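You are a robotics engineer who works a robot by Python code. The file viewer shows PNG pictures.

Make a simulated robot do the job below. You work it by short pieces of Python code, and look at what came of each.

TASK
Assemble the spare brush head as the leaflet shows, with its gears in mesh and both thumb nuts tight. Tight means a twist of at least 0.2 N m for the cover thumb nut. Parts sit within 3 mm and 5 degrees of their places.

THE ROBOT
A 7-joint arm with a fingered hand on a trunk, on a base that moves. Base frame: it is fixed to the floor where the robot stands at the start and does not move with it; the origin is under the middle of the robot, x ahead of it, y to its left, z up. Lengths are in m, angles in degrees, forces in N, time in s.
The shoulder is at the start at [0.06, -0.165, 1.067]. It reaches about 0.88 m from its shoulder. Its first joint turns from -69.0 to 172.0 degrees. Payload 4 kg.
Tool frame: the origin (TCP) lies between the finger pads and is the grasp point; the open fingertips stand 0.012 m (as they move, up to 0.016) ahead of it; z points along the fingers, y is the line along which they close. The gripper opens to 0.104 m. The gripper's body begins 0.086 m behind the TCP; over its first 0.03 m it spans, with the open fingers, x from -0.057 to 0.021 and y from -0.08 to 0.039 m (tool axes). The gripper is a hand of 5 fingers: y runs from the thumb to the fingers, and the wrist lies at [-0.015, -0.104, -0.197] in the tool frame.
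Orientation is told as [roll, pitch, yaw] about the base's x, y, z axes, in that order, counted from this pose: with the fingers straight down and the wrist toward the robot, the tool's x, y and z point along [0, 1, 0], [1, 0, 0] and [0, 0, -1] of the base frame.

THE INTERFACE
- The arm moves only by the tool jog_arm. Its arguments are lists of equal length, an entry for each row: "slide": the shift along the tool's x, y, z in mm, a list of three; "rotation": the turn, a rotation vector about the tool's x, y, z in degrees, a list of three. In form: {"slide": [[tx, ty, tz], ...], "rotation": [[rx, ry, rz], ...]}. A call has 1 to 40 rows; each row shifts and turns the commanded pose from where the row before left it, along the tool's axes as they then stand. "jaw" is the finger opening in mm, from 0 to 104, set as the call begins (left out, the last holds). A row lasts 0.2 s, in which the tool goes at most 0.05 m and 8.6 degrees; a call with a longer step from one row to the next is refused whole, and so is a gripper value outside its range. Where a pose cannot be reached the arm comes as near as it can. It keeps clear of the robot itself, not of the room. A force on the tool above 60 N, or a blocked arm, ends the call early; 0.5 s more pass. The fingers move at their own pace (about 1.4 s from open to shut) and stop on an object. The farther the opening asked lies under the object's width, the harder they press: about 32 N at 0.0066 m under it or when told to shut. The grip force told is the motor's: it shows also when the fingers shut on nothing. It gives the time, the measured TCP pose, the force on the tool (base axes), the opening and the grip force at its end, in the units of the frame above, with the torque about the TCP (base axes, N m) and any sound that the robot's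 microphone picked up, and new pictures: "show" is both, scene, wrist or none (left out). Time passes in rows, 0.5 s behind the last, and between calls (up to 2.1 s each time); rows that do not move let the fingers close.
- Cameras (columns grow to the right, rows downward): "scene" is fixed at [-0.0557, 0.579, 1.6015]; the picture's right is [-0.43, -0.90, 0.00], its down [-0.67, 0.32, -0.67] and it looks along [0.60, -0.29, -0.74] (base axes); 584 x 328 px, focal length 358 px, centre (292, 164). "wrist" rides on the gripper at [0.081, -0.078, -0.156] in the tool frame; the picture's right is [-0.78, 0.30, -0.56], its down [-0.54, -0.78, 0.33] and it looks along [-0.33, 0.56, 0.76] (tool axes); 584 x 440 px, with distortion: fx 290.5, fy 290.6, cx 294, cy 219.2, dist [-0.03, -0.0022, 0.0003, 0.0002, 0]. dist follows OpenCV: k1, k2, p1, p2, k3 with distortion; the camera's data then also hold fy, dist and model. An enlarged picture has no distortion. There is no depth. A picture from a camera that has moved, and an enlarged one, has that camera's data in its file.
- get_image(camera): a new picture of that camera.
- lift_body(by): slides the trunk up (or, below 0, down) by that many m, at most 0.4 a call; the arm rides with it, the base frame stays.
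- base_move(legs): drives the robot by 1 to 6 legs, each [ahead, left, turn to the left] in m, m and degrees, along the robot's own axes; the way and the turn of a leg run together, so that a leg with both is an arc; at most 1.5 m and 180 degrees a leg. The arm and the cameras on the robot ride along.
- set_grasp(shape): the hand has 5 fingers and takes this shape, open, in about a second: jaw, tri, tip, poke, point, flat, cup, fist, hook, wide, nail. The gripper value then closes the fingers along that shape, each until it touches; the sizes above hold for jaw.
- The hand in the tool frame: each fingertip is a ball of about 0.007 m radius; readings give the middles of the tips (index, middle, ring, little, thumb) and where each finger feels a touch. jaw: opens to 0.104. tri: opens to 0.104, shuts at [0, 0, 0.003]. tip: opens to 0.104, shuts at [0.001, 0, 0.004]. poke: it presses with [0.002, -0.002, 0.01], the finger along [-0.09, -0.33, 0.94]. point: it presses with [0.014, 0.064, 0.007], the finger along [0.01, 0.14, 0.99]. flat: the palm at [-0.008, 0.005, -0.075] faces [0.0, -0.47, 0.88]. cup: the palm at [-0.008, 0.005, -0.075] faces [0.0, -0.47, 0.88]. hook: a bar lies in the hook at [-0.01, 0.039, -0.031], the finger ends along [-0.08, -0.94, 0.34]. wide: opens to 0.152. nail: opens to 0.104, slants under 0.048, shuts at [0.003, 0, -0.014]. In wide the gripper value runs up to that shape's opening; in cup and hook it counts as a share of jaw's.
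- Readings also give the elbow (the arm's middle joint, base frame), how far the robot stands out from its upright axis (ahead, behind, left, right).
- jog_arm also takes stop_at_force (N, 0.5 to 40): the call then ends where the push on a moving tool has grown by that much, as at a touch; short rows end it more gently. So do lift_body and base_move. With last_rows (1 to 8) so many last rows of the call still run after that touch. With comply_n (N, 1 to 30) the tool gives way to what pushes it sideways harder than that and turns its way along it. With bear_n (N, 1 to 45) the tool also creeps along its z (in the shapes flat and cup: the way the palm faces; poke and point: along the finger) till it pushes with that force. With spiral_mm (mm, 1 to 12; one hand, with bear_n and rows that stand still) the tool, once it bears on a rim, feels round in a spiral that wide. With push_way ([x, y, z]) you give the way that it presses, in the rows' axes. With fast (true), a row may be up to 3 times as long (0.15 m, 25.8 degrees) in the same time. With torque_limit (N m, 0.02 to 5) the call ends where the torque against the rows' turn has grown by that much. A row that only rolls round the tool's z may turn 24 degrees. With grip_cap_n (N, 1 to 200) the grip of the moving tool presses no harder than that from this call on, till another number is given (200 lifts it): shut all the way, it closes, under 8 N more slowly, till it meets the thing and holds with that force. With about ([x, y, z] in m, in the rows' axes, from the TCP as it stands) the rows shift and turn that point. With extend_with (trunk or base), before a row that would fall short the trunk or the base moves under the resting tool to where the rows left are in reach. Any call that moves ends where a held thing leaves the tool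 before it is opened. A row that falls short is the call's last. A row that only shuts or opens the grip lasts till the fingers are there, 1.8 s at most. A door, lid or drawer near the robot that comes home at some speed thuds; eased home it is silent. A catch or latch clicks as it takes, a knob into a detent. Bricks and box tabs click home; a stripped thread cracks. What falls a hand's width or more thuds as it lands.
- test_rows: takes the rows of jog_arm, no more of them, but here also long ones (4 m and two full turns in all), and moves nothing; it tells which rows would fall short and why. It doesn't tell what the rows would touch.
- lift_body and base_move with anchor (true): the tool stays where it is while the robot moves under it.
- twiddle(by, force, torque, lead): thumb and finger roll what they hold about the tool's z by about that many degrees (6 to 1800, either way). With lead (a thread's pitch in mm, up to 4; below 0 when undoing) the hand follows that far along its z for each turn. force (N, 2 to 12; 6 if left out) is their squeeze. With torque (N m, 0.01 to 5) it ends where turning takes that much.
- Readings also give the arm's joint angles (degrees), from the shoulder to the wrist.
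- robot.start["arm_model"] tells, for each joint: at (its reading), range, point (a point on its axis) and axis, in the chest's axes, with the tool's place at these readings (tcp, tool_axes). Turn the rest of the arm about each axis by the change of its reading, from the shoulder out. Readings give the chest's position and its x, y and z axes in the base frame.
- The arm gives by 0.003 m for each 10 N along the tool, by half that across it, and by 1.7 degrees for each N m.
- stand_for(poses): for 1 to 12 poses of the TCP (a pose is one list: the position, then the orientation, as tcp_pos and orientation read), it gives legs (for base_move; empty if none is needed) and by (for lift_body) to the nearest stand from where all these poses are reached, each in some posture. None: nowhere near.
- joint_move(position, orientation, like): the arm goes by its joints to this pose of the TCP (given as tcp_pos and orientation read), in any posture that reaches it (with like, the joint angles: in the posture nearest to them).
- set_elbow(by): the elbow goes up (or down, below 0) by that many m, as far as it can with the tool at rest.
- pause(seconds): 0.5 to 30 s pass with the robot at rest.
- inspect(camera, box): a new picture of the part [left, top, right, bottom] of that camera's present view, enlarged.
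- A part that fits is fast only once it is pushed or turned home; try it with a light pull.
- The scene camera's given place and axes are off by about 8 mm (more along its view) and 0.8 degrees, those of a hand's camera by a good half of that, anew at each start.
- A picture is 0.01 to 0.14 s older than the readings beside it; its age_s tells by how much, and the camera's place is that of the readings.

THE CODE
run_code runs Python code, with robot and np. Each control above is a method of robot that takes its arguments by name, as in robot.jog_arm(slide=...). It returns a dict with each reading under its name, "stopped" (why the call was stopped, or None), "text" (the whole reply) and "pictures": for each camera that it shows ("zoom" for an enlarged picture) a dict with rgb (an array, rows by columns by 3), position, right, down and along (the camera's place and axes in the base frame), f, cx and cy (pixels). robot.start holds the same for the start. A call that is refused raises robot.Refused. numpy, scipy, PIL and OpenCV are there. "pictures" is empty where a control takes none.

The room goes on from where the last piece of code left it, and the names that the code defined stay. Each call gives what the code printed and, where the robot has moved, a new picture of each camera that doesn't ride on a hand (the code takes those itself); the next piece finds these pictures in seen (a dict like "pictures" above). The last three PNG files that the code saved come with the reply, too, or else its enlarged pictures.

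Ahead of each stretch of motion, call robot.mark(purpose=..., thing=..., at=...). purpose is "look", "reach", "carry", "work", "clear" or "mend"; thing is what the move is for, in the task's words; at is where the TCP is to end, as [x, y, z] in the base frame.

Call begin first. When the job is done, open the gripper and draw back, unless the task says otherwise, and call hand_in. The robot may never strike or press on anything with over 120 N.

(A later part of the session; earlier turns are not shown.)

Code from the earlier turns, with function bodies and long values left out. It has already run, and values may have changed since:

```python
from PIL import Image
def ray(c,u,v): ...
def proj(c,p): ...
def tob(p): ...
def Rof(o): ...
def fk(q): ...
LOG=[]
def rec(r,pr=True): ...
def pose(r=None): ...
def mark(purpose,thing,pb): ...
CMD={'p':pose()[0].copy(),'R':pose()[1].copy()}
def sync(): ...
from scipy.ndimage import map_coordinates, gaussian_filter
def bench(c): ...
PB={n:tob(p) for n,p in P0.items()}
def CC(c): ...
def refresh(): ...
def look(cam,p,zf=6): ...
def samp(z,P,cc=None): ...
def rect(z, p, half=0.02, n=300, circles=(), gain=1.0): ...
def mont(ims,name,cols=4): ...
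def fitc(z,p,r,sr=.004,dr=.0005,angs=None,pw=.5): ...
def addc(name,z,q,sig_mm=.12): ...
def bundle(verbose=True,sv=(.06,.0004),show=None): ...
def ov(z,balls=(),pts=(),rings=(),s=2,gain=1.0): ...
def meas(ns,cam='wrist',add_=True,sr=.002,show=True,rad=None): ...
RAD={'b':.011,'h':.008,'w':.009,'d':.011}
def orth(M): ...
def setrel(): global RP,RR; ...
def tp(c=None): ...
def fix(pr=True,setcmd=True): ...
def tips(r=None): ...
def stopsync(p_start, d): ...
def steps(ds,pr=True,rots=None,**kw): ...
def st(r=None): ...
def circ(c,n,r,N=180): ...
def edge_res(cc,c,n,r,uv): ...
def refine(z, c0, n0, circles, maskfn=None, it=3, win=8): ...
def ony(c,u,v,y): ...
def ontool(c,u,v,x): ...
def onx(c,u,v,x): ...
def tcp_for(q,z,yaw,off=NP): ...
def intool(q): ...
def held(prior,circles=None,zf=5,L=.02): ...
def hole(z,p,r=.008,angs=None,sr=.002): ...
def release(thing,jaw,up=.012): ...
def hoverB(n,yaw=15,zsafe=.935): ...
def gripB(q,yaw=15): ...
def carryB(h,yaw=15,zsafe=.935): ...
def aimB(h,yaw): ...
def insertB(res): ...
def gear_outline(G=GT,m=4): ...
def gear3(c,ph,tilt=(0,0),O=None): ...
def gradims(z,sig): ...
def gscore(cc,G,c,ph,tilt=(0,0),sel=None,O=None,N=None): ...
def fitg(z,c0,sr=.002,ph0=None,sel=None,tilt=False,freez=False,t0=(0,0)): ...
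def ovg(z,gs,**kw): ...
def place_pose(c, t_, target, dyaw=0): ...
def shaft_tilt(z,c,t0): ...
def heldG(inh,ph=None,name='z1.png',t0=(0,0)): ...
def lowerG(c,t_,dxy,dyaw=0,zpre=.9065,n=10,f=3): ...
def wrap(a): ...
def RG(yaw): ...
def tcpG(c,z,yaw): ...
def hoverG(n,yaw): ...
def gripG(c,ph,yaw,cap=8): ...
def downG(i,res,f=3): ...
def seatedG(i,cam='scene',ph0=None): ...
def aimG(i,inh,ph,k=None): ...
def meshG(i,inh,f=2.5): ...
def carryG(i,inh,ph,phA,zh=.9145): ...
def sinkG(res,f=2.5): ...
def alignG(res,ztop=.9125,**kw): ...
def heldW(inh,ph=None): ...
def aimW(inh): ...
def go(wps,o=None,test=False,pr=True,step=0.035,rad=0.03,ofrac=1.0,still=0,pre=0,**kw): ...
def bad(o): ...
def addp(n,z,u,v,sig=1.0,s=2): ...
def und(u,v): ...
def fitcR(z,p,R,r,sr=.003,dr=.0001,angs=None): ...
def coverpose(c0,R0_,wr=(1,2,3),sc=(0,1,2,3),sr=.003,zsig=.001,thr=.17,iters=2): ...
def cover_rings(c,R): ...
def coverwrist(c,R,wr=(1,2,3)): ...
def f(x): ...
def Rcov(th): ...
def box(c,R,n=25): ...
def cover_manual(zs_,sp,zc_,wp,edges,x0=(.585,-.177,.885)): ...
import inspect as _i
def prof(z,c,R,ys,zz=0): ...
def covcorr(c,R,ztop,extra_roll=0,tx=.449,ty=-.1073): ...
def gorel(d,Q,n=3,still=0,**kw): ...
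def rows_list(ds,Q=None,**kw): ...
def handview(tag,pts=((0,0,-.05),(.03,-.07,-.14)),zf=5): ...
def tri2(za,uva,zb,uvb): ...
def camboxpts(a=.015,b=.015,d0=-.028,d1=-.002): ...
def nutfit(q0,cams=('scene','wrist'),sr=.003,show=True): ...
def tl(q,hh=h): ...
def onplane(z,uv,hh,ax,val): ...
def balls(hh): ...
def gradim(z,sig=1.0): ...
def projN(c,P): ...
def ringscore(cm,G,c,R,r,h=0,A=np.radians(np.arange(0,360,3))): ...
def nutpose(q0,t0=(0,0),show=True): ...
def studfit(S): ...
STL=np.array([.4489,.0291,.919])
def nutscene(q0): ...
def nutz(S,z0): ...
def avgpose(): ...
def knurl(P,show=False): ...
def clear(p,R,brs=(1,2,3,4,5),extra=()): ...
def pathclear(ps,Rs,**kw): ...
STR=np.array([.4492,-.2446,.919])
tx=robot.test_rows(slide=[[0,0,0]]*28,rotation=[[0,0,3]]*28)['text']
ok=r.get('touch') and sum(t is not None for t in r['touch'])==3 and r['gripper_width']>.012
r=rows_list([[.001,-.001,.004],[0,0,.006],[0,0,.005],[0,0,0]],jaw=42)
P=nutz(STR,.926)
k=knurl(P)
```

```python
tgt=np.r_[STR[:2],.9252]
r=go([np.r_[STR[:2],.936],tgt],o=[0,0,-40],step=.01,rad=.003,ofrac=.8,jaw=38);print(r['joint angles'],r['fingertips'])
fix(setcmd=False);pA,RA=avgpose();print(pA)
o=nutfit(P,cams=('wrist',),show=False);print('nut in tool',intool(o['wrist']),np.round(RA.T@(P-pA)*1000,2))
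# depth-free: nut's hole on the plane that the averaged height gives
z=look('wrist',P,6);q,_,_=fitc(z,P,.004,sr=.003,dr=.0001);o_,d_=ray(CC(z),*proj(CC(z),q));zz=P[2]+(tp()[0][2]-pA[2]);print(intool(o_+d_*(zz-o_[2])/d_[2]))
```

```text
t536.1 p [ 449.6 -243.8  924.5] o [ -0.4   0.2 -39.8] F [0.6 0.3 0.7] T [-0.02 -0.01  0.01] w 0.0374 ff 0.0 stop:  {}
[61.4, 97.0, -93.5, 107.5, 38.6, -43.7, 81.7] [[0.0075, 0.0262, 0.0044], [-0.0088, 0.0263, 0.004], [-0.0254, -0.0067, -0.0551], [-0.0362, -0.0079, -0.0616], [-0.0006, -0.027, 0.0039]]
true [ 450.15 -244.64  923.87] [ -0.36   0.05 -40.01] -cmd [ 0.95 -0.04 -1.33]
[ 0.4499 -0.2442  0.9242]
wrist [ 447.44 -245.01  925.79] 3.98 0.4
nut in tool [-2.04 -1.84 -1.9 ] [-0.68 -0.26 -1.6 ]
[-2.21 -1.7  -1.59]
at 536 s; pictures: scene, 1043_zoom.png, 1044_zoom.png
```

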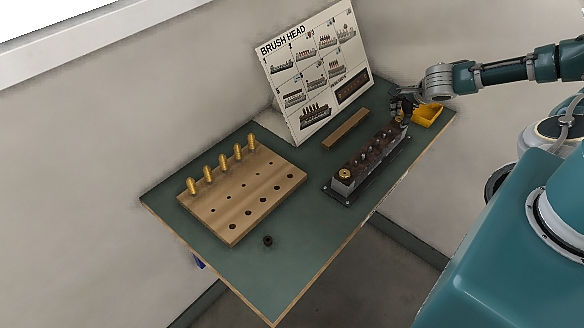

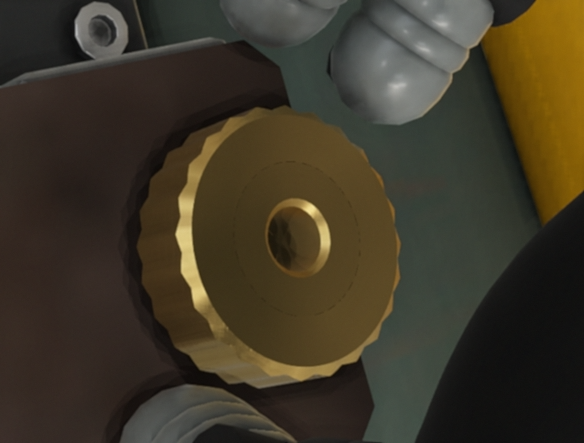

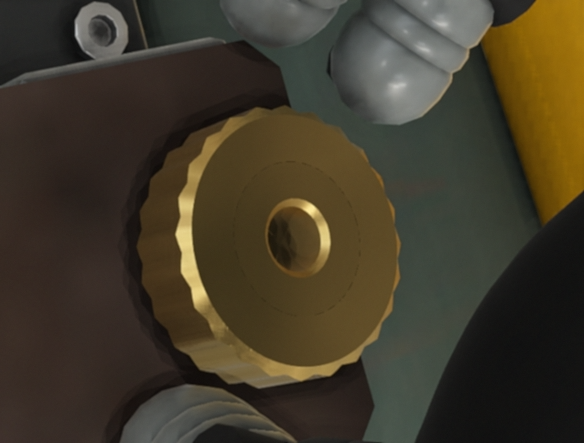

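```python
CMD['p'],CMD['R']=avgpose()
dd=CMD['R']@[-.0014,-.001,0]+[0,0,.0008]
r=rows_list([dd])
r=rec(robot.jog_arm(slide=[[0,0,0]],rotation=[[0,0,0]],jaw=0,grip_cap_n=20));print(r['fingertips'])
fix(False,False);print('knurl',knurl(P)[:2])
mark('work','thumb nut',np.r_[STR[:2],.9252])
for it in range(2):
    r=rec(robot.jog_arm(slide=[[0,0,0]]*4,rotation=[[0,0,3]]*4,torque_limit=.33));print(r['fingertips'])
    fix(False,False);print('knurl',knurl(P)[:2])
    if r['stopped'] or r['torque'][2]>.3 or np.hypot(*r['wrist_force'][:2])>7:break
ov(look('wrist',P,3.5),gain=1.2).save('a.png')
```

```text
t536.7 p [ 448.9 -244.7  925.2] o [ -0.4   0.1 -40. ] F [-0.1  0.5  0.5] T [-0.03 -0.01  0.  ] w 0.0374 ff 0.1 stop:  {}
t538.1 p [ 447.2 -244.9  924.5] o [ -0.4   0.1 -40. ] F [-1.4  1.7  0.3] T [-0.01 -0.01  0.01] w 0.0203 ff 20.2 stop:  {'mean force': [-0.46, 0.02, 0.14], 'touch': [[0.0072, 0.0141, 0.0038], [-0.0052, 0.0109, 0.0037], None, None, [0.0, -0.0129, 0.0038]]}
[[0.0079, 0.0186, 0.004], [-0.0089, 0.0156, 0.0037], [-0.0258, -0.0072, -0.0582], [-0.0361, -0.0077, -0.0637], [0.0005, -0.0182, 0.0032]]
knurl (14.3, 2.7)
t539.3 p [ 448.5 -243.5  925.6] o [ -0.1   0.2 -51.8] F [0.3 1.9 0.4] T [ 0.01 -0.01  0.13] w 0.0177 ff 20.0 stop:  {'touch': [[0.0056, 0.0131, 0.0038], [-0.0064, 0.0119, 0.004], None, None, [-0.0027, -0.0134, 0.003]]}
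[[0.0091, 0.0157, 0.0042], [-0.009, 0.0162, 0.004], [-0.0249, -0.0046, -0.0651], [-0.0368, -0.0062, -0.0694], [-0.0048, -0.0176, 0.0026]]
knurl (10.9, 4.0)
t540.6 p [ 444.9 -245.4  925.2] o [ -0.2   0.  -64.2] F [-3.5  0.1  0.2] T [0.02 0.05 0.15] w 0.0178 ff 19.7 stop:  {'touch': [[0.0068, 0.0128, 0.003], [-0.0046, 0.0089, 0.0029], None, None, [-0.0017, -0.0123, 0.0017]]}
[[0.0082, 0.0175, 0.0031], [-0.0073, 0.0126, 0.0025], [-0.0249, -0.0046, -0.0651], [-0.0371, -0.0056, -0.0713], [-0.003, -0.0169, 0.0022]]
knurl (12.1, 2.9)
at 541 s; pictures: scene, a.png
```

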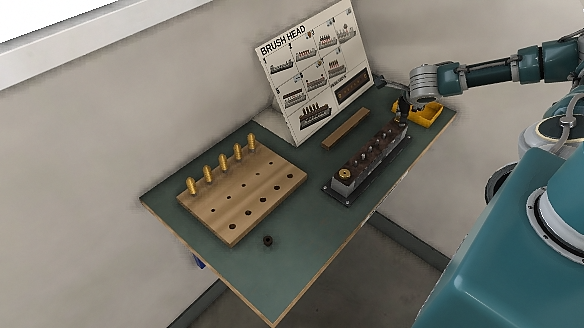

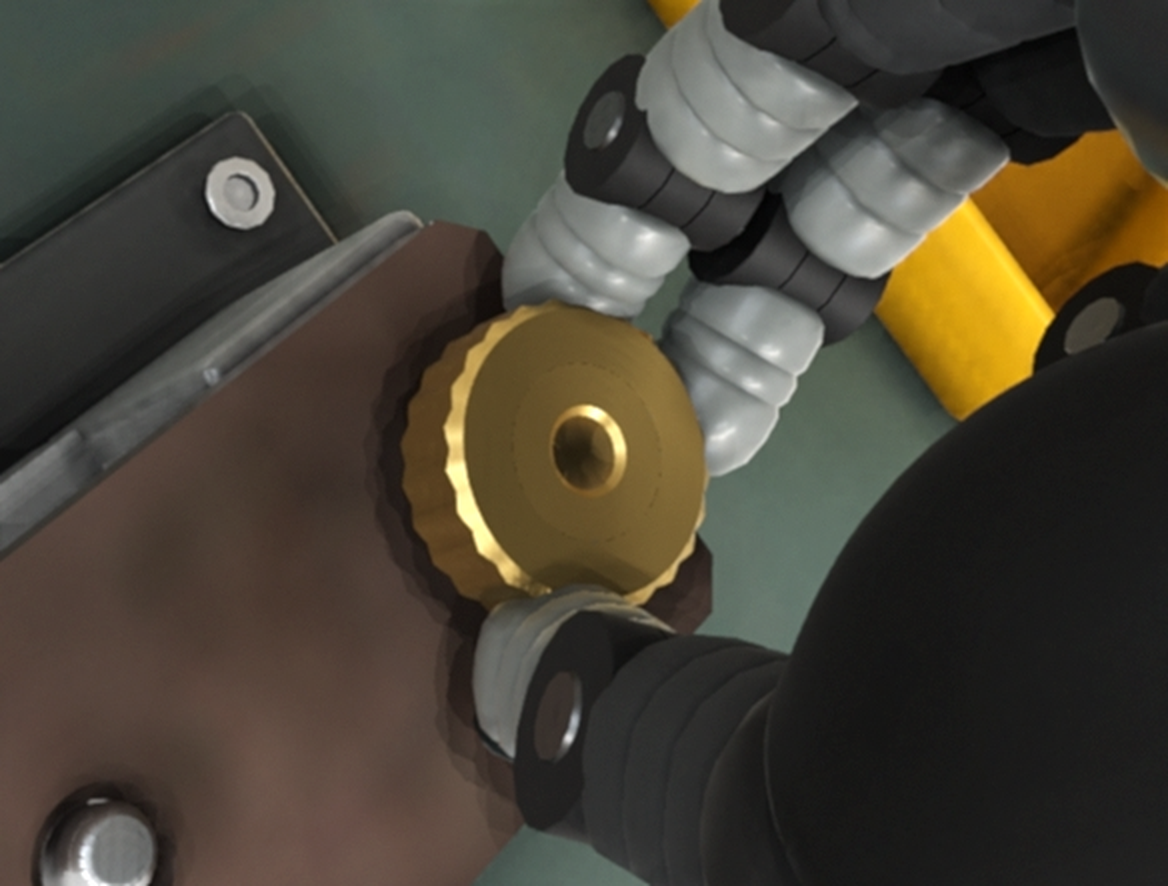

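```python
def nut_in_tool(P):
    pA,RA=avgpose();z=look('wrist',P,6);q,_,s_=fitc(z,P,.004,sr=.004,dr=.0001);o_,d_=ray(CC(z),*proj(CC(z),q));zz=P[2]+(tp()[0][2]-pA[2]);return intool(o_+d_*(zz-o_[2])/d_[2]),s_
for it in range(5):
    e,s_=nut_in_tool(P);print('nut in tool',e,round(s_,2),'knurl',knurl(P)[:2])
    if s_<.25:break
    sh=np.clip((e[:2]-[.3,-.3])*.8,-2.5,2.5)
    r=rec(robot.jog_arm(slide=[[float(sh[0]/2),float(sh[1]/2),0]]*2+[[0,0,0]]*2,rotation=[[0,0,3]]*4));print(r['fingertips'])
    if r['stopped'] or r['torque'][2]>.3 or np.hypot(*r['wrist_force'][:2])>8 or r['gripper_width']<.014:break
e,s_=nut_in_tool(P);print('nut in tool',e,round(s_,2),'knurl',knurl(P)[:2],r['joint angles'])
ov(look('wrist',P,3.5),gain=1.2).save('a.png')
```

```text
nut in tool [ 2.72  0.12 -1.34] 0.39 knurl (11.9, 2.9)
t541.8 p [ 441.4 -245.7  924.2] o [ -0.5   0.1 -76. ] F [-11.4   1.2   2. ] T [0.03 0.01 0.12] w 0.0164 ff 20.2 stop:  {'touch': [[0.0073, 0.0126, 0.003], [-0.0052, 0.0048, 0.0024], None, None, [0.0004, -0.0123, 0.0021]]}
[[0.0082, 0.0175, 0.0031], [-0.0094, 0.0077, 0.0024], [-0.0249, -0.0046, -0.0651], [-0.0371, -0.0056, -0.0713], [-0.0016, -0.0159, 0.0016]]
nut in tool [ 4.9  -0.81 -1.84] 0.4 knurl (13.7, 1.8) [62.1, 89.0, -90.6, 106.5, 42.0, -72.8, 111.2]
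at 542 s; pictures: scene, a.png
```

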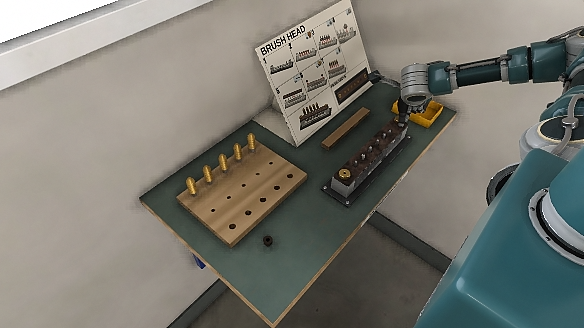

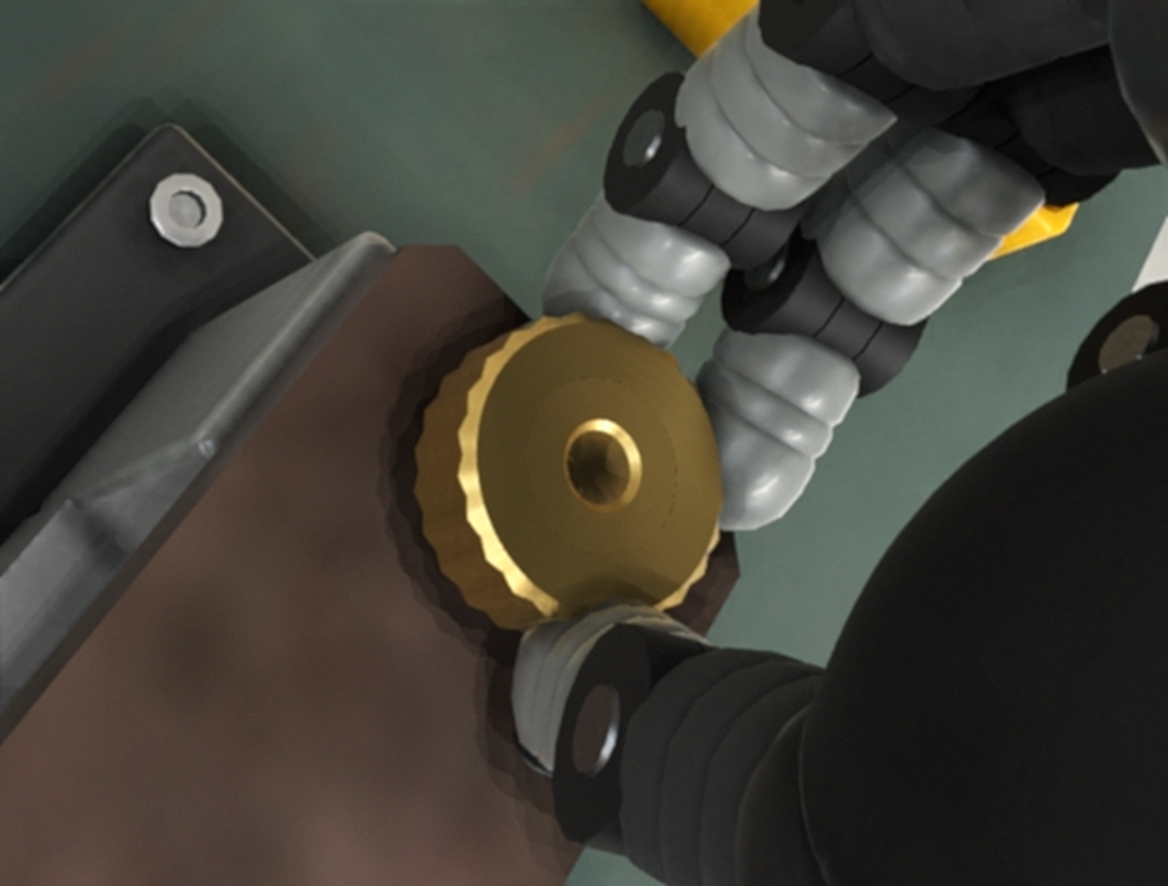

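```python
fix(setcmd=False);print(pose()[0],tp()[0])
for n in('scr1','scr2','scr3'):
    z=look('scene',PB[n],6);q,r_,s_=fitc(z,PB[n],RAD['s'],sr=.003,dr=.0003);print(n,np.round((q-PB[n])*1000,2),round(s_,2))
nutz(STL,.9259);nutz(STR,.9258)
o=nutfit(P,cams=('wrist',),sr=.006,show=False)
for L in LOG[-9:]:print(round(L['clock'],1),np.round(tob(L['tcp_pos'])*1000,1),L['orientation'],np.round(tob(L['wrist_force']),1),L['torque'],L.get('chest position'),L['joint angles'])
ov(look('scene',P,6),gain=1.2).save('b.png')
```

```text
true [ 441.74 -246.34  923.8 ] [ -0.57   0.11 -76.1 ] -cmd [-6.47 -1.68 -1.2 ]
[ 0.4414 -0.2457  0.9242] [ 0.4417 -0.2463  0.9238]
Traceback (most recent call last):
  File "code147", line 3, in <module>
    z=look('scene',PB[n],6);q,r_,s_=fitc(z,PB[n],RAD['s'],sr=.003,dr=.0003);print(n,np.round((q-PB[n])*1000,2),round(s_,2))
                                                 ~~~^^^^^
KeyError: 's'
at 542 s; pictures: 1069_zoom.png
```

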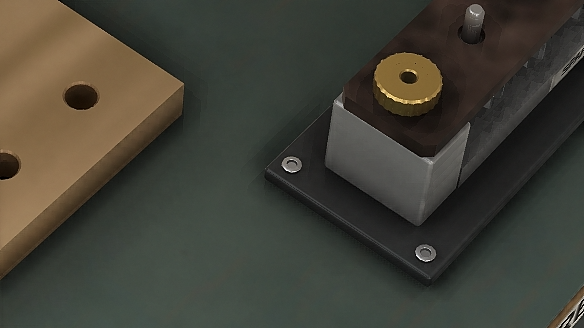

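```python
for n in('scr1','scr2','scr3'):
    z=look('scene',PB[n],6);q,r_,s_=fitc(z,PB[n],.0047,sr=.003,dr=.0005);print(n,np.round((q-PB[n])*1000,2),round(r_*1000,2),round(s_,2))
nutz(STL,.9259);nutz(STR,.9258)
o=nutfit(P,cams=('wrist',),sr=.006,show=False)
s4=np.array([.4846,-.266,.8603]);z=look('wrist',s4,6);q,r_,s_=fitc(z,s4,.0047,sr=.005,dr=.0005);print('scr4 by wrist',np.round(q*1000,2),s_)
for L in LOG[-9:]:print(round(L['clock'],1),np.round(tob(L['tcp_pos'])*1000,1),L['orientation'],np.round(tob(L['wrist_force']),1),L['torque'],L.get('chest position'),L['joint angles'])
ov(look('scene',P,6),gain=1.2).save('b.png')
```

```text
scr1 [-0.11  0.15  0.  ] 4.47 0.52
scr2 [-0.02 -0.23  0.  ] 4.5 0.51
scr3 [-0.09 -0.49  0.  ] 4.52 0.4
nut top on stud axis [448.95  29.12 925.9 ] 0.32
nut top on stud axis [ 449.67 -244.44  929.08] 0.07
wrist [ 446.39 -244.24  925.79] 3.97 0.4
scr4 by wrist [ 482.26 -267.16  860.3 ] 0.6434796248941385
523.6 [ 449.4 -243.8  925.7] [0.3, 0.0, 8.1] [-0.3  1.2 -0.1] [0.04, -0.06, -0.08] [-0.0657, 0.2717, 1.2868] [61.9, 99.7, -95.8, 102.1, 58.3, -23.1, 42.1]
530.9 [ 452.9 -250.1  926.3] [0.8, -0.1, -75.9] [ 13.6 -15.3   0.4] [-0.04, -0.06, 0.18] [-0.0591, 0.27, 1.2875] [66.7, 82.7, -92.3, 100.8, 49.2, -86.3, 128.0]
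532.8 [ 449.2 -245.8  941.9] [0.2, 0.3, -75.7] [ 0.3 -0.5 -0.2] [0.01, 0.0, -0.01] [-0.0651, 0.2727, 1.288] [67.6, 83.5, -91.1, 101.6, 50.5, -87.9, 126.1]
536.1 [ 449.6 -243.8  924.5] [-0.4, 0.2, -16.6] [0.6 0.3 0.7] [-0.01, -0.02, 0.01] [-0.0649, 0.2714, 1.2848] [61.4, 97.0, -93.5, 107.5, 38.6, -43.7, 81.7]
536.7 [ 448.9 -244.7  925.2] [-0.4, 0.1, -16.8] [-0.1  0.5  0.5] [-0.02, -0.02, 0.0] [-0.065, 0.2713, 1.2848] [61.3, 97.4, -93.6, 107.7, 38.5, -43.4, 81.7]
538.1 [ 447.2 -244.9  924.5] [-0.4, 0.1, -16.8] [-1.4  1.7  0.3] [-0.01, -0.01, 0.01] [-0.0654, 0.2713, 1.2848] [61.2, 97.4, -93.6, 107.8, 38.4, -43.4, 81.8]
539.3 [ 448.5 -243.5  925.6] [-0.1, 0.2, -28.6] [0.3 1.9 0.4] [0.01, -0.01, 0.13] [-0.065, 0.2719, 1.2848] [61.7, 95.0, -92.9, 108.5, 37.6, -53.5, 93.0]
540.6 [ 444.9 -245.4  925.2] [-0.2, 0.0, -41.0] [-3.5  0.1  0.2] [0.0, 0.05, 0.15] [-0.0656, 0.2698, 1.2837] [61.9, 92.3, -91.8, 108.3, 38.8, -63.7, 103.0]
541.8 [ 441.4 -245.7  924.2] [-0.5, 0.1, -52.8] [-11.4   1.2   2. ] [0.02, 0.02, 0.12] [-0.0676, 0.2711, 1.2838] [62.1, 89.0, -90.6, 106.5, 42.0, -72.8, 111.2]
at 542 s; pictures: b.png
```

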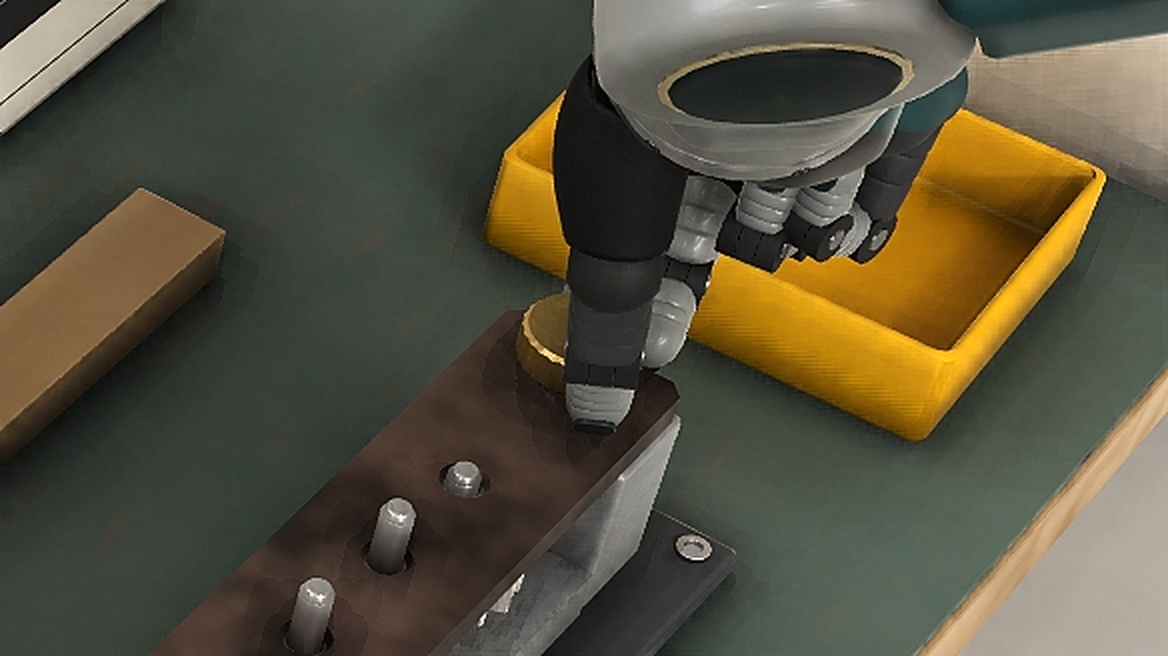

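```python
mark('mend','thumb nut',np.r_[STR[:2],.9252])
r=rec(robot.jog_arm(slide=[[0,0,0]],rotation=[[0,0,0]],jaw=38))
e,s_=nut_in_tool(P);print('nut in tool',e,round(s_,2),'knurl',knurl(P)[:2])
CMD['p'],CMD['R']=avgpose()
cen=CMD['p']+CMD['R']@np.r_[e[:2]/1000,0];tgt=np.r_[cen[:2]+(Rof([0,0,-35])@[.0005,.0005,0])[:2],.9252]
r=go([tgt],o=[0,0,-35],step=.01)
e,s_=nut_in_tool(P);print('nut in tool',e,round(s_,2),'knurl',knurl(P)[:2],avgpose()[0])
```

```text
t544.6 p [ 444.8 -245.3  924.3] o [ -0.1   0.3 -76.2] F [1.  1.  2.5] T [ 0.1  -0.02  0.03] w 0.0382 ff 0.0 stop:  {'mean force': [-2.13, 0.5, 1.65], 'touch': [None, None, None, None, [0.0039, -0.031, 0.0117]]}
nut in tool [ 2.38  0.46 -0.98] 0.4 knurl (0.3, 2.1)
t547.5 p [ 453.7 -243.5  924. ] o [  0.   -0.1 -35. ] F [ 0.7 -0.1  0.2] T [-0.02 -0.02  0.02] w 0.0383 ff 0.2 stop:  {}
nut in tool [-3.7  -3.44 -0.94] 0.39 knurl (12.0, 3.7) [ 0.4533 -0.2438  0.9249]
at 548 s; pictures: scene, 1081_zoom.png, 1085_zoom.png, 1086_zoom.png
```

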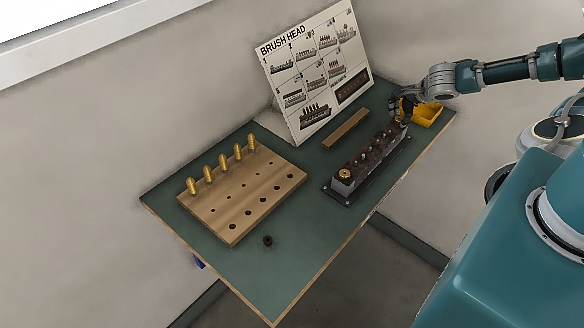

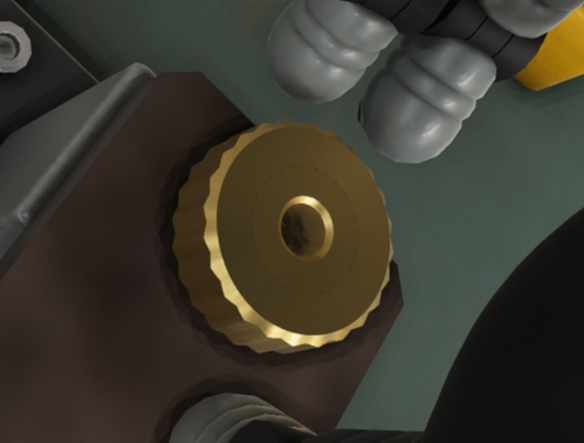

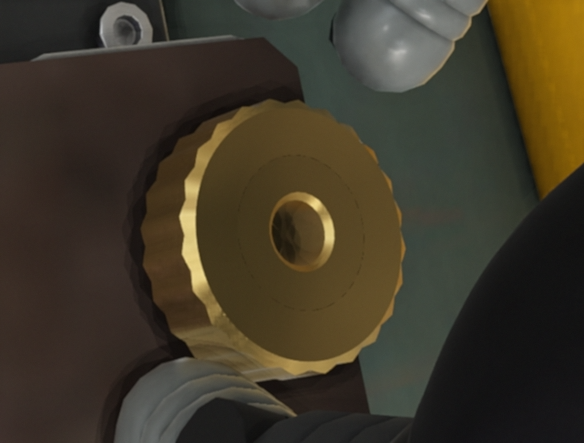

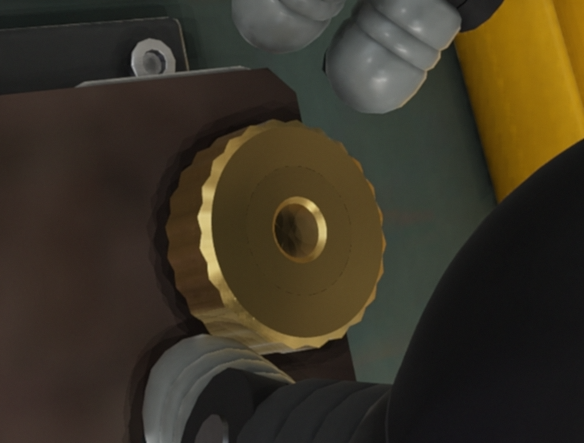

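```python
CMD['p'],CMD['R']=avgpose()
r=rows_list([CMD['R']@[-.0034,-.003,0]+[0,0,.0012]])
e,s_=nut_in_tool(P);print('nut in tool',e,round(s_,2),avgpose()[0])
if np.hypot(e[0]+.3,e[1]+.4)<1.6:
    r=rec(robot.jog_arm(slide=[[0,0,0]],rotation=[[0,0,0]],jaw=16,grip_cap_n=24));print(r['fingertips'])
    e,s_=nut_in_tool(P);print('nut in tool',e,round(s_,2),'knurl',knurl(P)[:2])
```

```text
t548.1 p [ 447.7 -244.3  925.9] o [  0.   -0.1 -35. ] F [ 0.3  0.5 -0.5] T [0.04 0.01 0.01] w 0.0383 ff 0.1 stop:  {}
nut in tool [-1.62 -0.39  0.28] 0.38 [ 0.4484 -0.2442  0.9261]
t549.4 p [ 447.5 -244.4  926.5] o [  0.    0.  -35.1] F [-2.8  2.2  0.2] T [ 0.02 -0.04 -0.05] w 0.0218 ff 24.4 stop:  {'mean force': [-1.77, 1.37, -0.07], 'touch': [[0.0086, 0.0132, 0.003], [-0.0075, 0.012, 0.0019], None, None, [-0.0001, -0.0129, 0.0016]]}
[[0.0089, 0.018, 0.0029], [-0.0098, 0.0156, 0.002], [-0.0254, -0.0072, -0.062], [-0.036, -0.0079, -0.0684], [0.0004, -0.0177, 0.0022]]
nut in tool [-1.02  1.77  0.77] 0.36 knurl (12.1, 4.6)
at 549 s; pictures: scene, 1092_zoom.png, 1096_zoom.png, 1097_zoom.png
```

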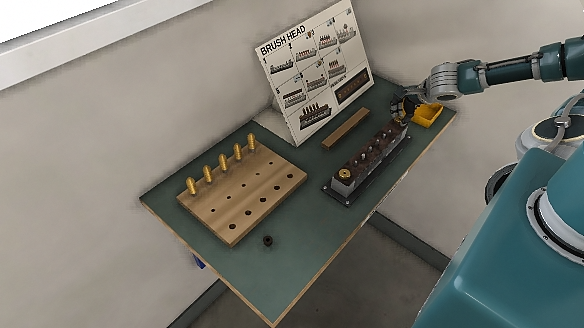

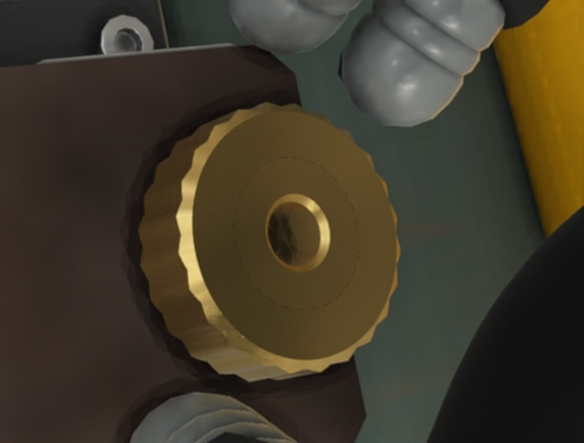

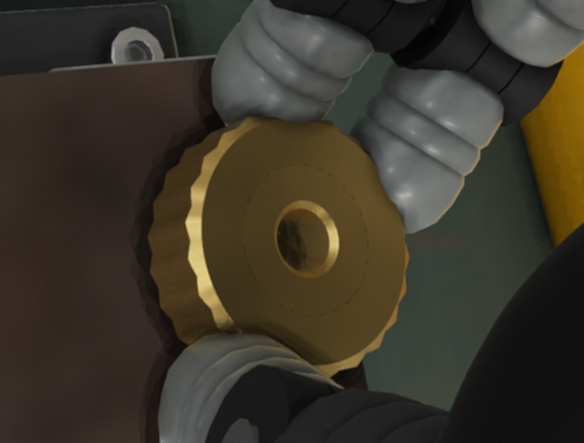

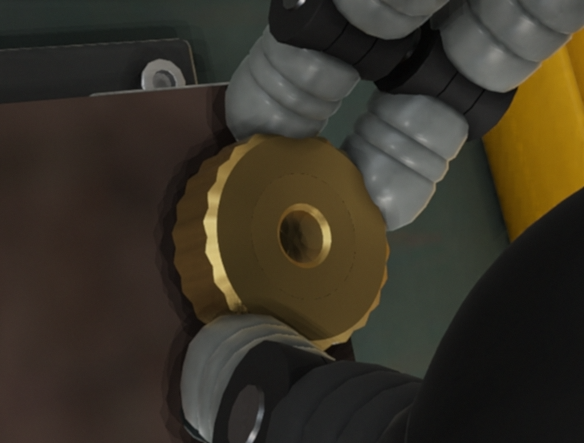

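```python
mark('work','thumb nut',np.r_[STR[:2],.9255])
for it in range(5):
    sl=[[0,0,0]]*4
    if it==0:sl=[[0,0,.25]]*3+[[0,0,0]]
    r=rec(robot.jog_arm(slide=sl,rotation=[[0,0,3.75]]*4));print(r['fingertips'][0],r['fingertips'][1],r['fingertips'][4])
    e,s_=nut_in_tool(P);print('   nut in tool',e,round(s_,2),'knurl',knurl(P)[:2])
    if r['stopped'] or r['torque'][2]>.3 or np.hypot(*r['wrist_force'][:2])>6 or r['gripper_width']<.015 or abs(e[0])>3:break
ov(look('wrist',P,3.5),gain=1.2).save('a.png')
```

```text
t550.7 p [ 448.9 -242.8  925.7] o [  0.3  -0.3 -49.5] F [-2.1  3.3  1.2] T [-0.06 -0.01  0.11] w 0.0206 ff 23.5 stop:  {'touch': [[0.0063, 0.0119, 0.0027], [-0.0075, 0.0124, 0.0037], None, None, [-0.0029, -0.0115, 0.0015]]}
[0.0083, 0.0161, 0.0028] [-0.0102, 0.0159, 0.0034] [-0.0039, -0.016, 0.0019]
   nut in tool [-1.95  1.63  0.19] 0.35 knurl (10.4, 3.5)
t551.9 p [ 446.4 -245.6  925.9] o [  0.2  -0.1 -64.7] F [-5.1  2.5  0.9] T [0.03 0.01 0.16] w 0.0206 ff 22.6 stop:  {'touch': [[0.0068, 0.0125, 0.002], [-0.0053, 0.0095, 0.0018], None, None, [-0.0004, -0.0128, 0.0015]]}
[0.0074, 0.0173, 0.003] [-0.0097, 0.0141, 0.0022] [-0.0024, -0.0164, 0.0021]
   nut in tool [1.06 0.88 0.23] 0.38 knurl (12.1, 4.6)
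t553.3 p [ 441.4 -244.5  925.1] o [ -0.1  -0.1 -79.7] F [-11.8   2.1  -0.3] T [ 0.01 -0.    0.1 ] w 0.0201 ff 21.5 stop:  {'touch': [[0.0076, 0.0141, 0.0032], [-0.0034, 0.0074, 0.0004], None, None, [0.0013, -0.0119, 0.0023]]}
[0.0085, 0.019, 0.0031] [-0.009, 0.01, 0.0002] [-0.0022, -0.0145, 0.0024]
   nut in tool [ 5.53  0.78 -0.56] 0.39 knurl (12.1, 2.4)
at 553 s; pictures: scene, a.png
```

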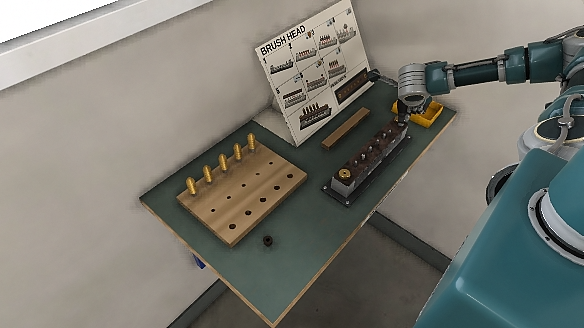

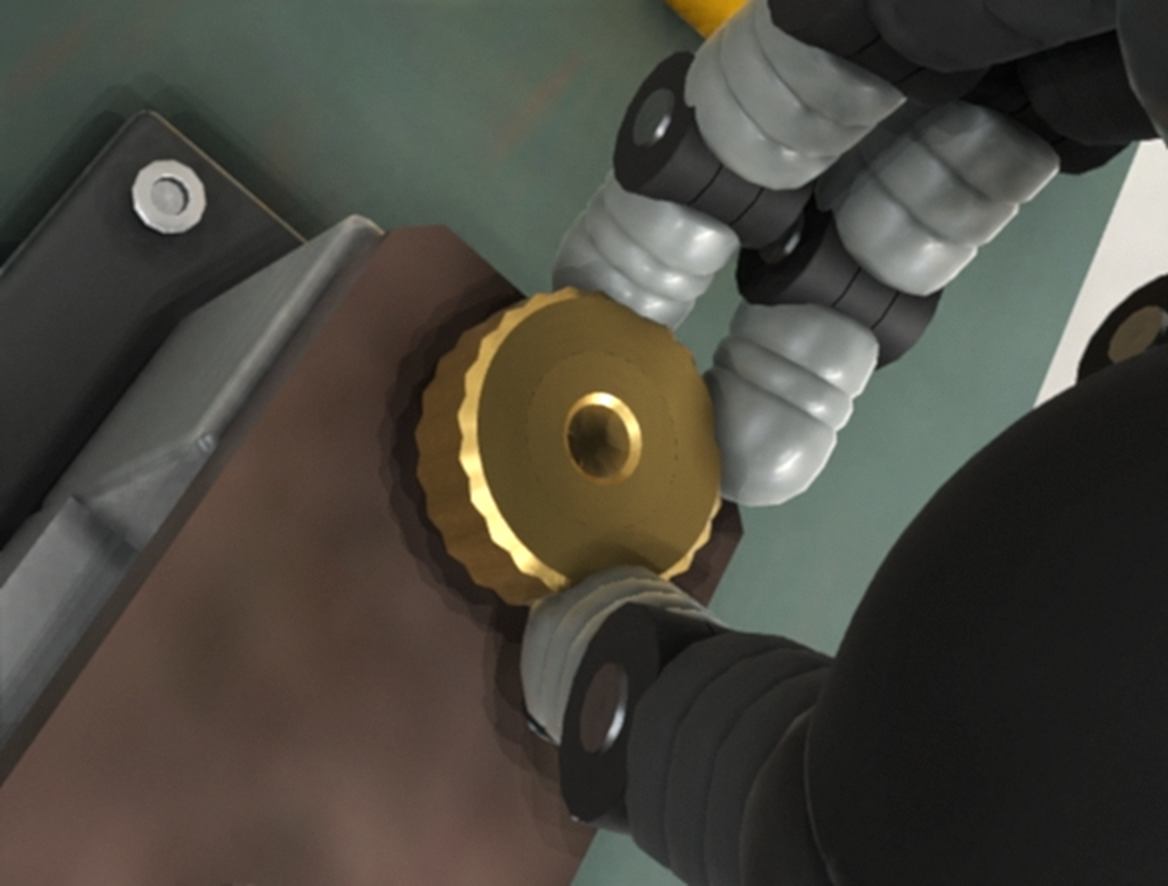

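```python
import os,glob
fs=sorted(glob.glob('*_zoom.png'),key=lambda s:int(s.split('_')[0]));print(len(fs),fs[-5:])
if fs:print(Image.open(fs[-1]).info)
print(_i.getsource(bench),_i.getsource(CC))
```

```text
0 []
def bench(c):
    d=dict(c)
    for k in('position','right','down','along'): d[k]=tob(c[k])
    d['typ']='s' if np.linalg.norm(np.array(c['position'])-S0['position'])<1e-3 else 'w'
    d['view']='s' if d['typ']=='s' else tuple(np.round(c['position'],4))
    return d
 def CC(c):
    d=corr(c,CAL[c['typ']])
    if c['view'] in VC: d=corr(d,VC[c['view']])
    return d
at 553 s; pictures: none, as the robot has not moved
```

```python
def teeth(P,z=None,show=None):
    z=z or look('wrist',P,5);q,_,_=fitc(z,P,.004,sr=.006,dr=.0001);cm=CC(z);v=cm['position']-q;a0=np.arctan2(v[1],v[0])
    A=a0+np.radians(np.arange(-65,20,.25));rr=np.arange(.012,.016,.00005)
    A=a0+np.radians(np.arange(-65,66,.25))
    Pp=q+np.stack([rr[:,None]*np.cos(A),rr[:,None]*np.sin(A),-.0095+0*rr[:,None]*A],-1);I=samp(z,Pp);Y=np.log(I[...,1]+10)-np.log(I[...,2]+10)
    g=-gaussian_filter(Y,(2,2),order=(1,0));g=np.maximum(g,0)**3;e=(g*rr[:,None]).sum(0)/g.sum(0)*1000;w=g.max(0)**(1/3);w=np.minimum(w/np.median(w),1)**2
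    eh=np.clip(e-gaussian_filter(e,25),-.4,.4)*w*np.hanning(len(A))**.5
    out=[]
    for n in(24,):
        c_=(eh*np.exp(-1j*n*A)).sum()/len(A)*2;out.append((round(float(-np.degrees(np.angle(c_))/n%(360/n)),1),round(float(abs(c_)),3)))
    if show:Image.fromarray(np.clip(I*2,0,255).astype(np.uint8)).resize((1048,320)).save(show)
    return out[0]
print('t533',teeth(P,k[2],'a.png'));print('now',teeth(P,None,'b.png'))
```

```text
t533 (0.2, 0.107)
now (14.5, 0.098)
at 553 s; pictures: a.png, b.png
```

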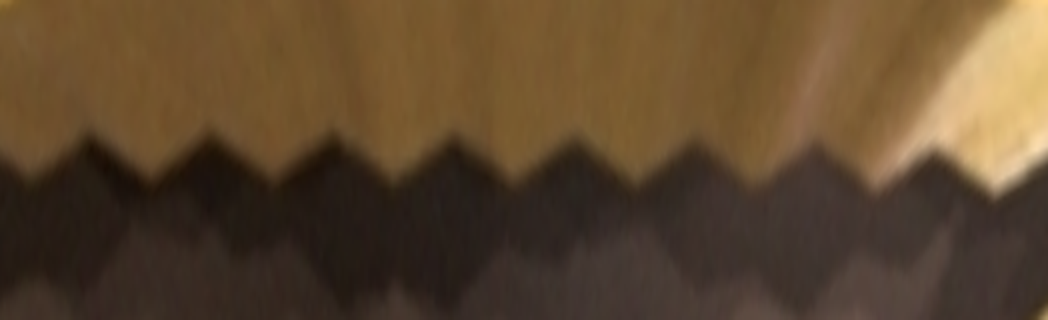

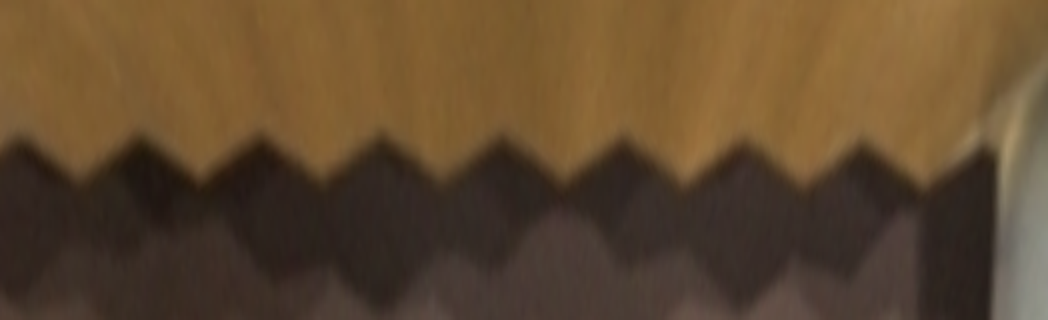

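```python
def fcentre(r):
    T=np.array(r['fingertips'])[[0,1,4],:2]*1000;A=2*(T[0]-T[1:]);b=(T[0]**2).sum()-(T[1:]**2).sum(1);return np.round(np.linalg.solve(A,b),1)
mark('mend','thumb nut',np.r_[STR[:2],.9255])
r=rec(robot.jog_arm(slide=[[0,0,0],[0,0,-.3],[0,0,-.3],[0,0,0]],rotation=[[0,0,0],[0,0,0],[0,0,5],[0,0,5]],jaw=35))
e,s_=nut_in_tool(P);print('nut in tool',e,round(s_,2),'teeth',teeth(P),avgpose()[0],r['fingertips'],r['joint angles'])
print(robot.test_rows(slide=[[0,0,0]]*8,rotation=[[0,0,5]]*8)['text'])
```

```text
t555.7 p [ 449.7 -244.9  925.2] o [  0.2   0.2 -89.9] F [0.1 0.4 0.3] T [-0.02  0.01 -0.03] w 0.0346 ff 0.0 stop:  {}
nut in tool [-1.95 -0.77 -0.4 ] 0.37 teeth (14.5, 0.103) [ 0.4497 -0.2456  0.9254] [[0.009, 0.024, 0.0041], [-0.0096, 0.0248, 0.0032], [-0.0247, -0.007, -0.0567], [-0.0352, -0.0082, -0.0621], [-0.0004, -0.0265, 0.0029]] [59.2, 85.1, -85.1, 103.5, 46.1, -82.1, 120.9]
every row is in reach
fingertips at the last pose, as now bent (base frame): [[0.511, -0.074, 0.922], [0.493, -0.07, 0.922], [0.487, -0.034, 0.982], [0.477, -0.03, 0.988], [0.517, -0.023, 0.923]]
at 556 s; pictures: scene, 1116_zoom.png, 1117_zoom.png
```

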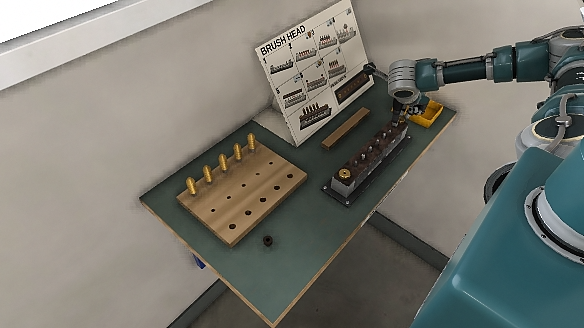

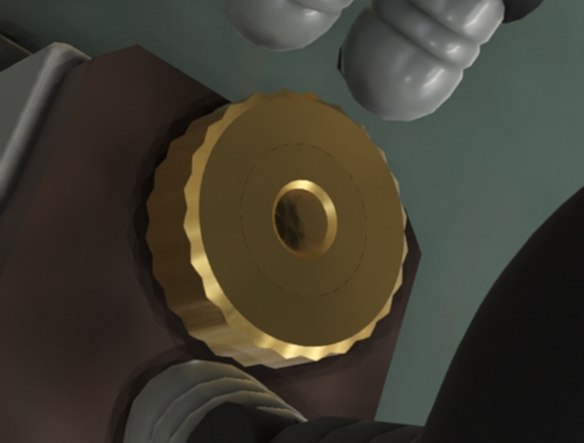

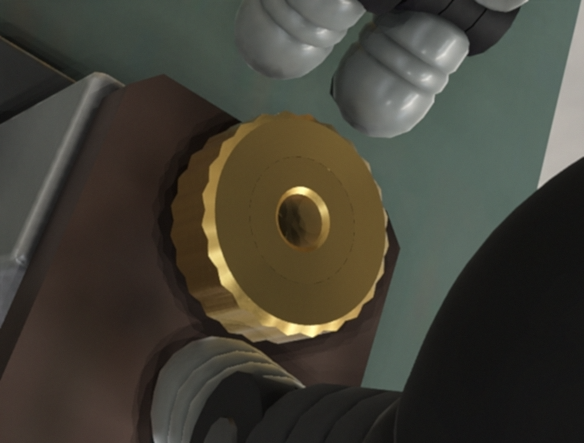

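```python
mark('work','thumb nut',np.r_[STR[:2],.9255])
r=rec(robot.jog_arm(slide=[[0,0,0]],rotation=[[0,0,0]],jaw=12,grip_cap_n=27))
def rep(r):
    e,s_=nut_in_tool(P);Rr=pose(r)[1];Ft=Rr.T@tob(r['wrist_force']);fc=fcentre(r)
    print('   cam',e[:2],'fing',fc,'Ftool',np.round(Ft,1),'teeth',teeth(P),'T',r['torque'][2],np.round(np.array(r['fingertips'])[[0,1,4]]*1000,1).tolist());return e,fc,Ft
e,fc,Ft=rep(r)
for it in range(3):
    dl=(fc[0]+e[0]+1.3)/2;sx=float(np.clip((dl-.3)*.7,-1.5,2))
    r=rec(robot.jog_arm(slide=[[sx/2,0,0]]*2,rotation=[[0,0,3]]*2));e,fc,Ft=rep(r)
    if r['stopped'] or r['torque'][2]>.29 or abs(Ft[0])>7:break
```

```text
t556.9 p [ 450.4 -242.8  924.6] o [  0.3   0.3 -89.7] F [2.2 2.3 0.4] T [-0.03  0.    0.02] w 0.0217 ff 26.9 stop:  {'mean force': [0.53, 1.9, -0.22], 'touch': [[0.0052, 0.0119, 0.0035], [-0.0073, 0.0136, 0.0026], None, None, [0.0001, -0.0133, 0.0025]]}
   cam [-2.76  1.29] fing [-1.8 -0. ] Ftool [ 2.2 -2.3 -0.4] teeth (0.1, 0.094) T 0.02 [[9.6, 14.7, 2.4], [-9.9, 16.8, 3.4], [1.1, -18.4, 2.4]]
t557.7 p [ 450.7 -242.8  924.8] o [  0.2   0.4 -95.5] F [ 4.7  3.5 -0.2] T [-0.04 -0.    0.07] w 0.0207 ff 26.9 stop:  {'touch': [[0.0069, 0.0119, 0.0032], [-0.0069, 0.0135, 0.0038], None, None, [-0.0003, -0.0133, 0.0021]]}
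   cam [-2.88  1.11] fing [-0.6  1.4] Ftool [ 4.3 -4.   0.2] teeth (14.1, 0.087) T 0.07 [[10.4, 15.7, 2.7], [-9.9, 16.8, 3.4], [-1.4, -16.6, 2.8]]
t558.5 p [ 449.3 -243.9  926. ] o [   0.2    0.  -101.7] F [ 4.7  2.  -0.5] T [-0.03 -0.01  0.04] w 0.0201 ff 27.2 stop:  {'touch': [[0.0074, 0.0115, 0.0034], [-0.0065, 0.0125, 0.0029], None, None, [-0.0011, -0.0129, 0.002]]}
   cam [-2.36  1.51] fing [-1.   0.3] Ftool [ 4.2 -2.9  0.5] teeth (14.5, 0.105) T 0.04 [[9.2, 15.4, 3.4], [-9.2, 16.6, 2.5], [-0.9, -18.0, 1.7]]
t559.4 p [ 449.1 -244.   926.2] o [   0.3   -0.2 -107.1] F [6.4 1.7 0.1] T [-0.02  0.01  0.13] w 0.0196 ff 27.2 stop:  {'touch': [[0.0057, 0.0125, 0.0035], [-0.0058, 0.0115, 0.0025], None, None, [-0.0013, -0.0138, 0.0021]]}
   cam [-1.94  0.99] fing [-0.2 -0.4] Ftool [ 5.6 -3.5 -0.1] teeth (13.8, 0.095) T 0.13 [[7.7, 16.2, 2.8], [-9.4, 15.5, 3.4], [-1.5, -18.7, 2.7]]
at 559 s; pictures: scene, 1132_zoom.png, 1135_zoom.png, 1136_zoom.png
```

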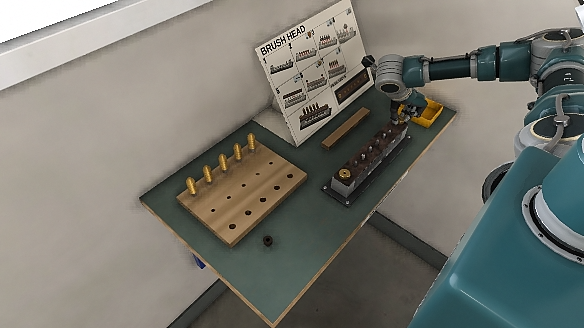

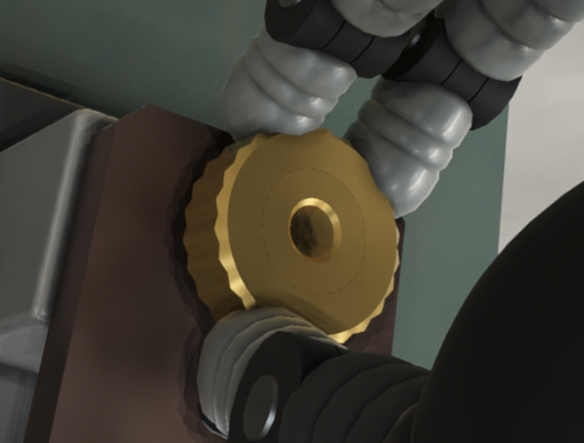

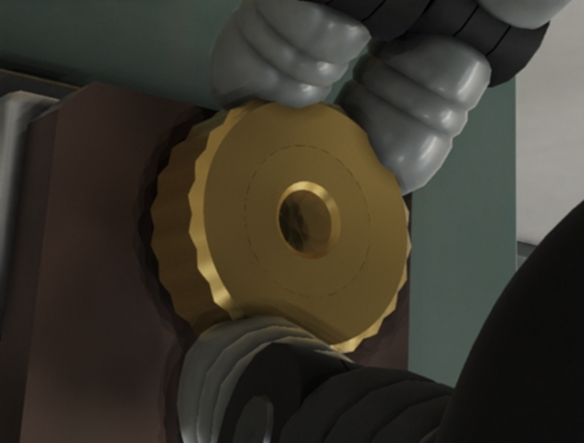

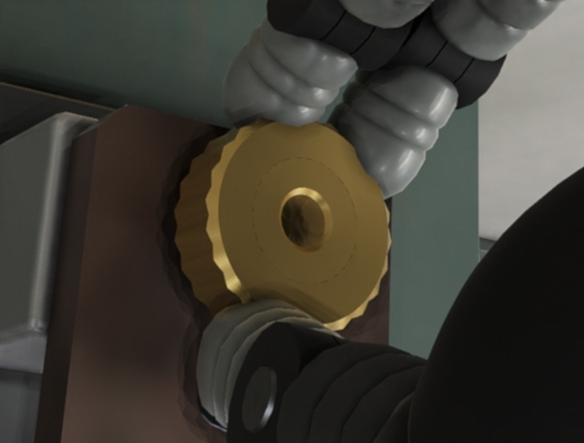

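```python
for it in range(4):
    sx=float(np.clip(Ft[0]*.15+(fc[0]-.5)*.3,-1.,1.5))
    r=rec(robot.jog_arm(slide=[[sx/2,0,0]]*2,rotation=[[0,0,2.9]]*2));print('sx',sx,r['joint angles']);e,fc,Ft=rep(r)
    if r['stopped'] or r['torque'][2]>.3 or abs(Ft[0])>9 or abs(fc[0])>3.5 or r['joint angles'][5]<-109:break
```

```text
t560.3 p [ 448.9 -244.1  926.2] o [   0.5    0.  -112.8] F [6.7 1.  0.4] T [-0.02 -0.01  0.21] w 0.0192 ff 27.0 stop:  {'touch': [[0.0063, 0.0131, 0.003], [-0.0058, 0.0119, 0.0018], None, None, [-0.0017, -0.0121, 0.0018]]}
sx 0.6310126736966671 [59.6, 79.3, -82.2, 96.7, 54.2, -94.7, 136.3]
   cam [-1.68  1.04] fing [ 0.3 -0.3] Ftool [ 5.8 -3.6 -0.3] teeth (13.7, 0.092) T 0.21 [[9.3, 15.9, 3.0], [-9.4, 15.5, 3.4], [-1.5, -18.7, 2.7]]
t561.2 p [ 449.8 -243.6  926.7] o [   0.4    0.2 -118.6] F [ 4.5  2.7 -0.2] T [-0.05  0.    0.3 ] w 0.0192 ff 26.8 stop:  {'touch': [[0.0058, 0.0133, 0.0023], [-0.0067, 0.0122, 0.0038], None, None, [-0.002, -0.0138, 0.0023]]}
sx 0.814239001732104 [59.6, 77.9, -81.2, 94.0, 56.9, -97.0, 139.5]
   cam [-1.25  0.3 ] fing [0.3 0.4] Ftool [ 2.7 -4.6  0.2] teeth (11.6, 0.094) T 0.3 [[9.3, 15.9, 3.0], [-9.4, 15.5, 3.4], [-2.0, -17.4, 1.8]]
t562.0 p [ 445.1 -242.   926.1] o [  -0.2    0.3 -124.4] F [-1.4  6.9  0. ] T [0.04 0.   0.18] w 0.019 ff 26.8 stop:  {'touch': [[0.0067, 0.0131, 0.0028], [-0.0047, 0.0083, 0.0009], None, None, [0.0009, -0.0132, 0.0023]]}
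sx 0.3420004979539063 [59.5, 76.6, -80.5, 91.5, 59.5, -99.3, 142.8]
   cam [2.24 0.21] fing [ 4.  -0.2] Ftool [-5.1 -4.9  0. ] teeth (10.8, 0.101) T 0.18 [[7.6, 17.7, 2.9], [-8.7, 12.9, 2.0], [0.2, -18.1, 1.7]]
at 562 s; pictures: scene, 1145_zoom.png, 1148_zoom.png, 1149_zoom.png
```

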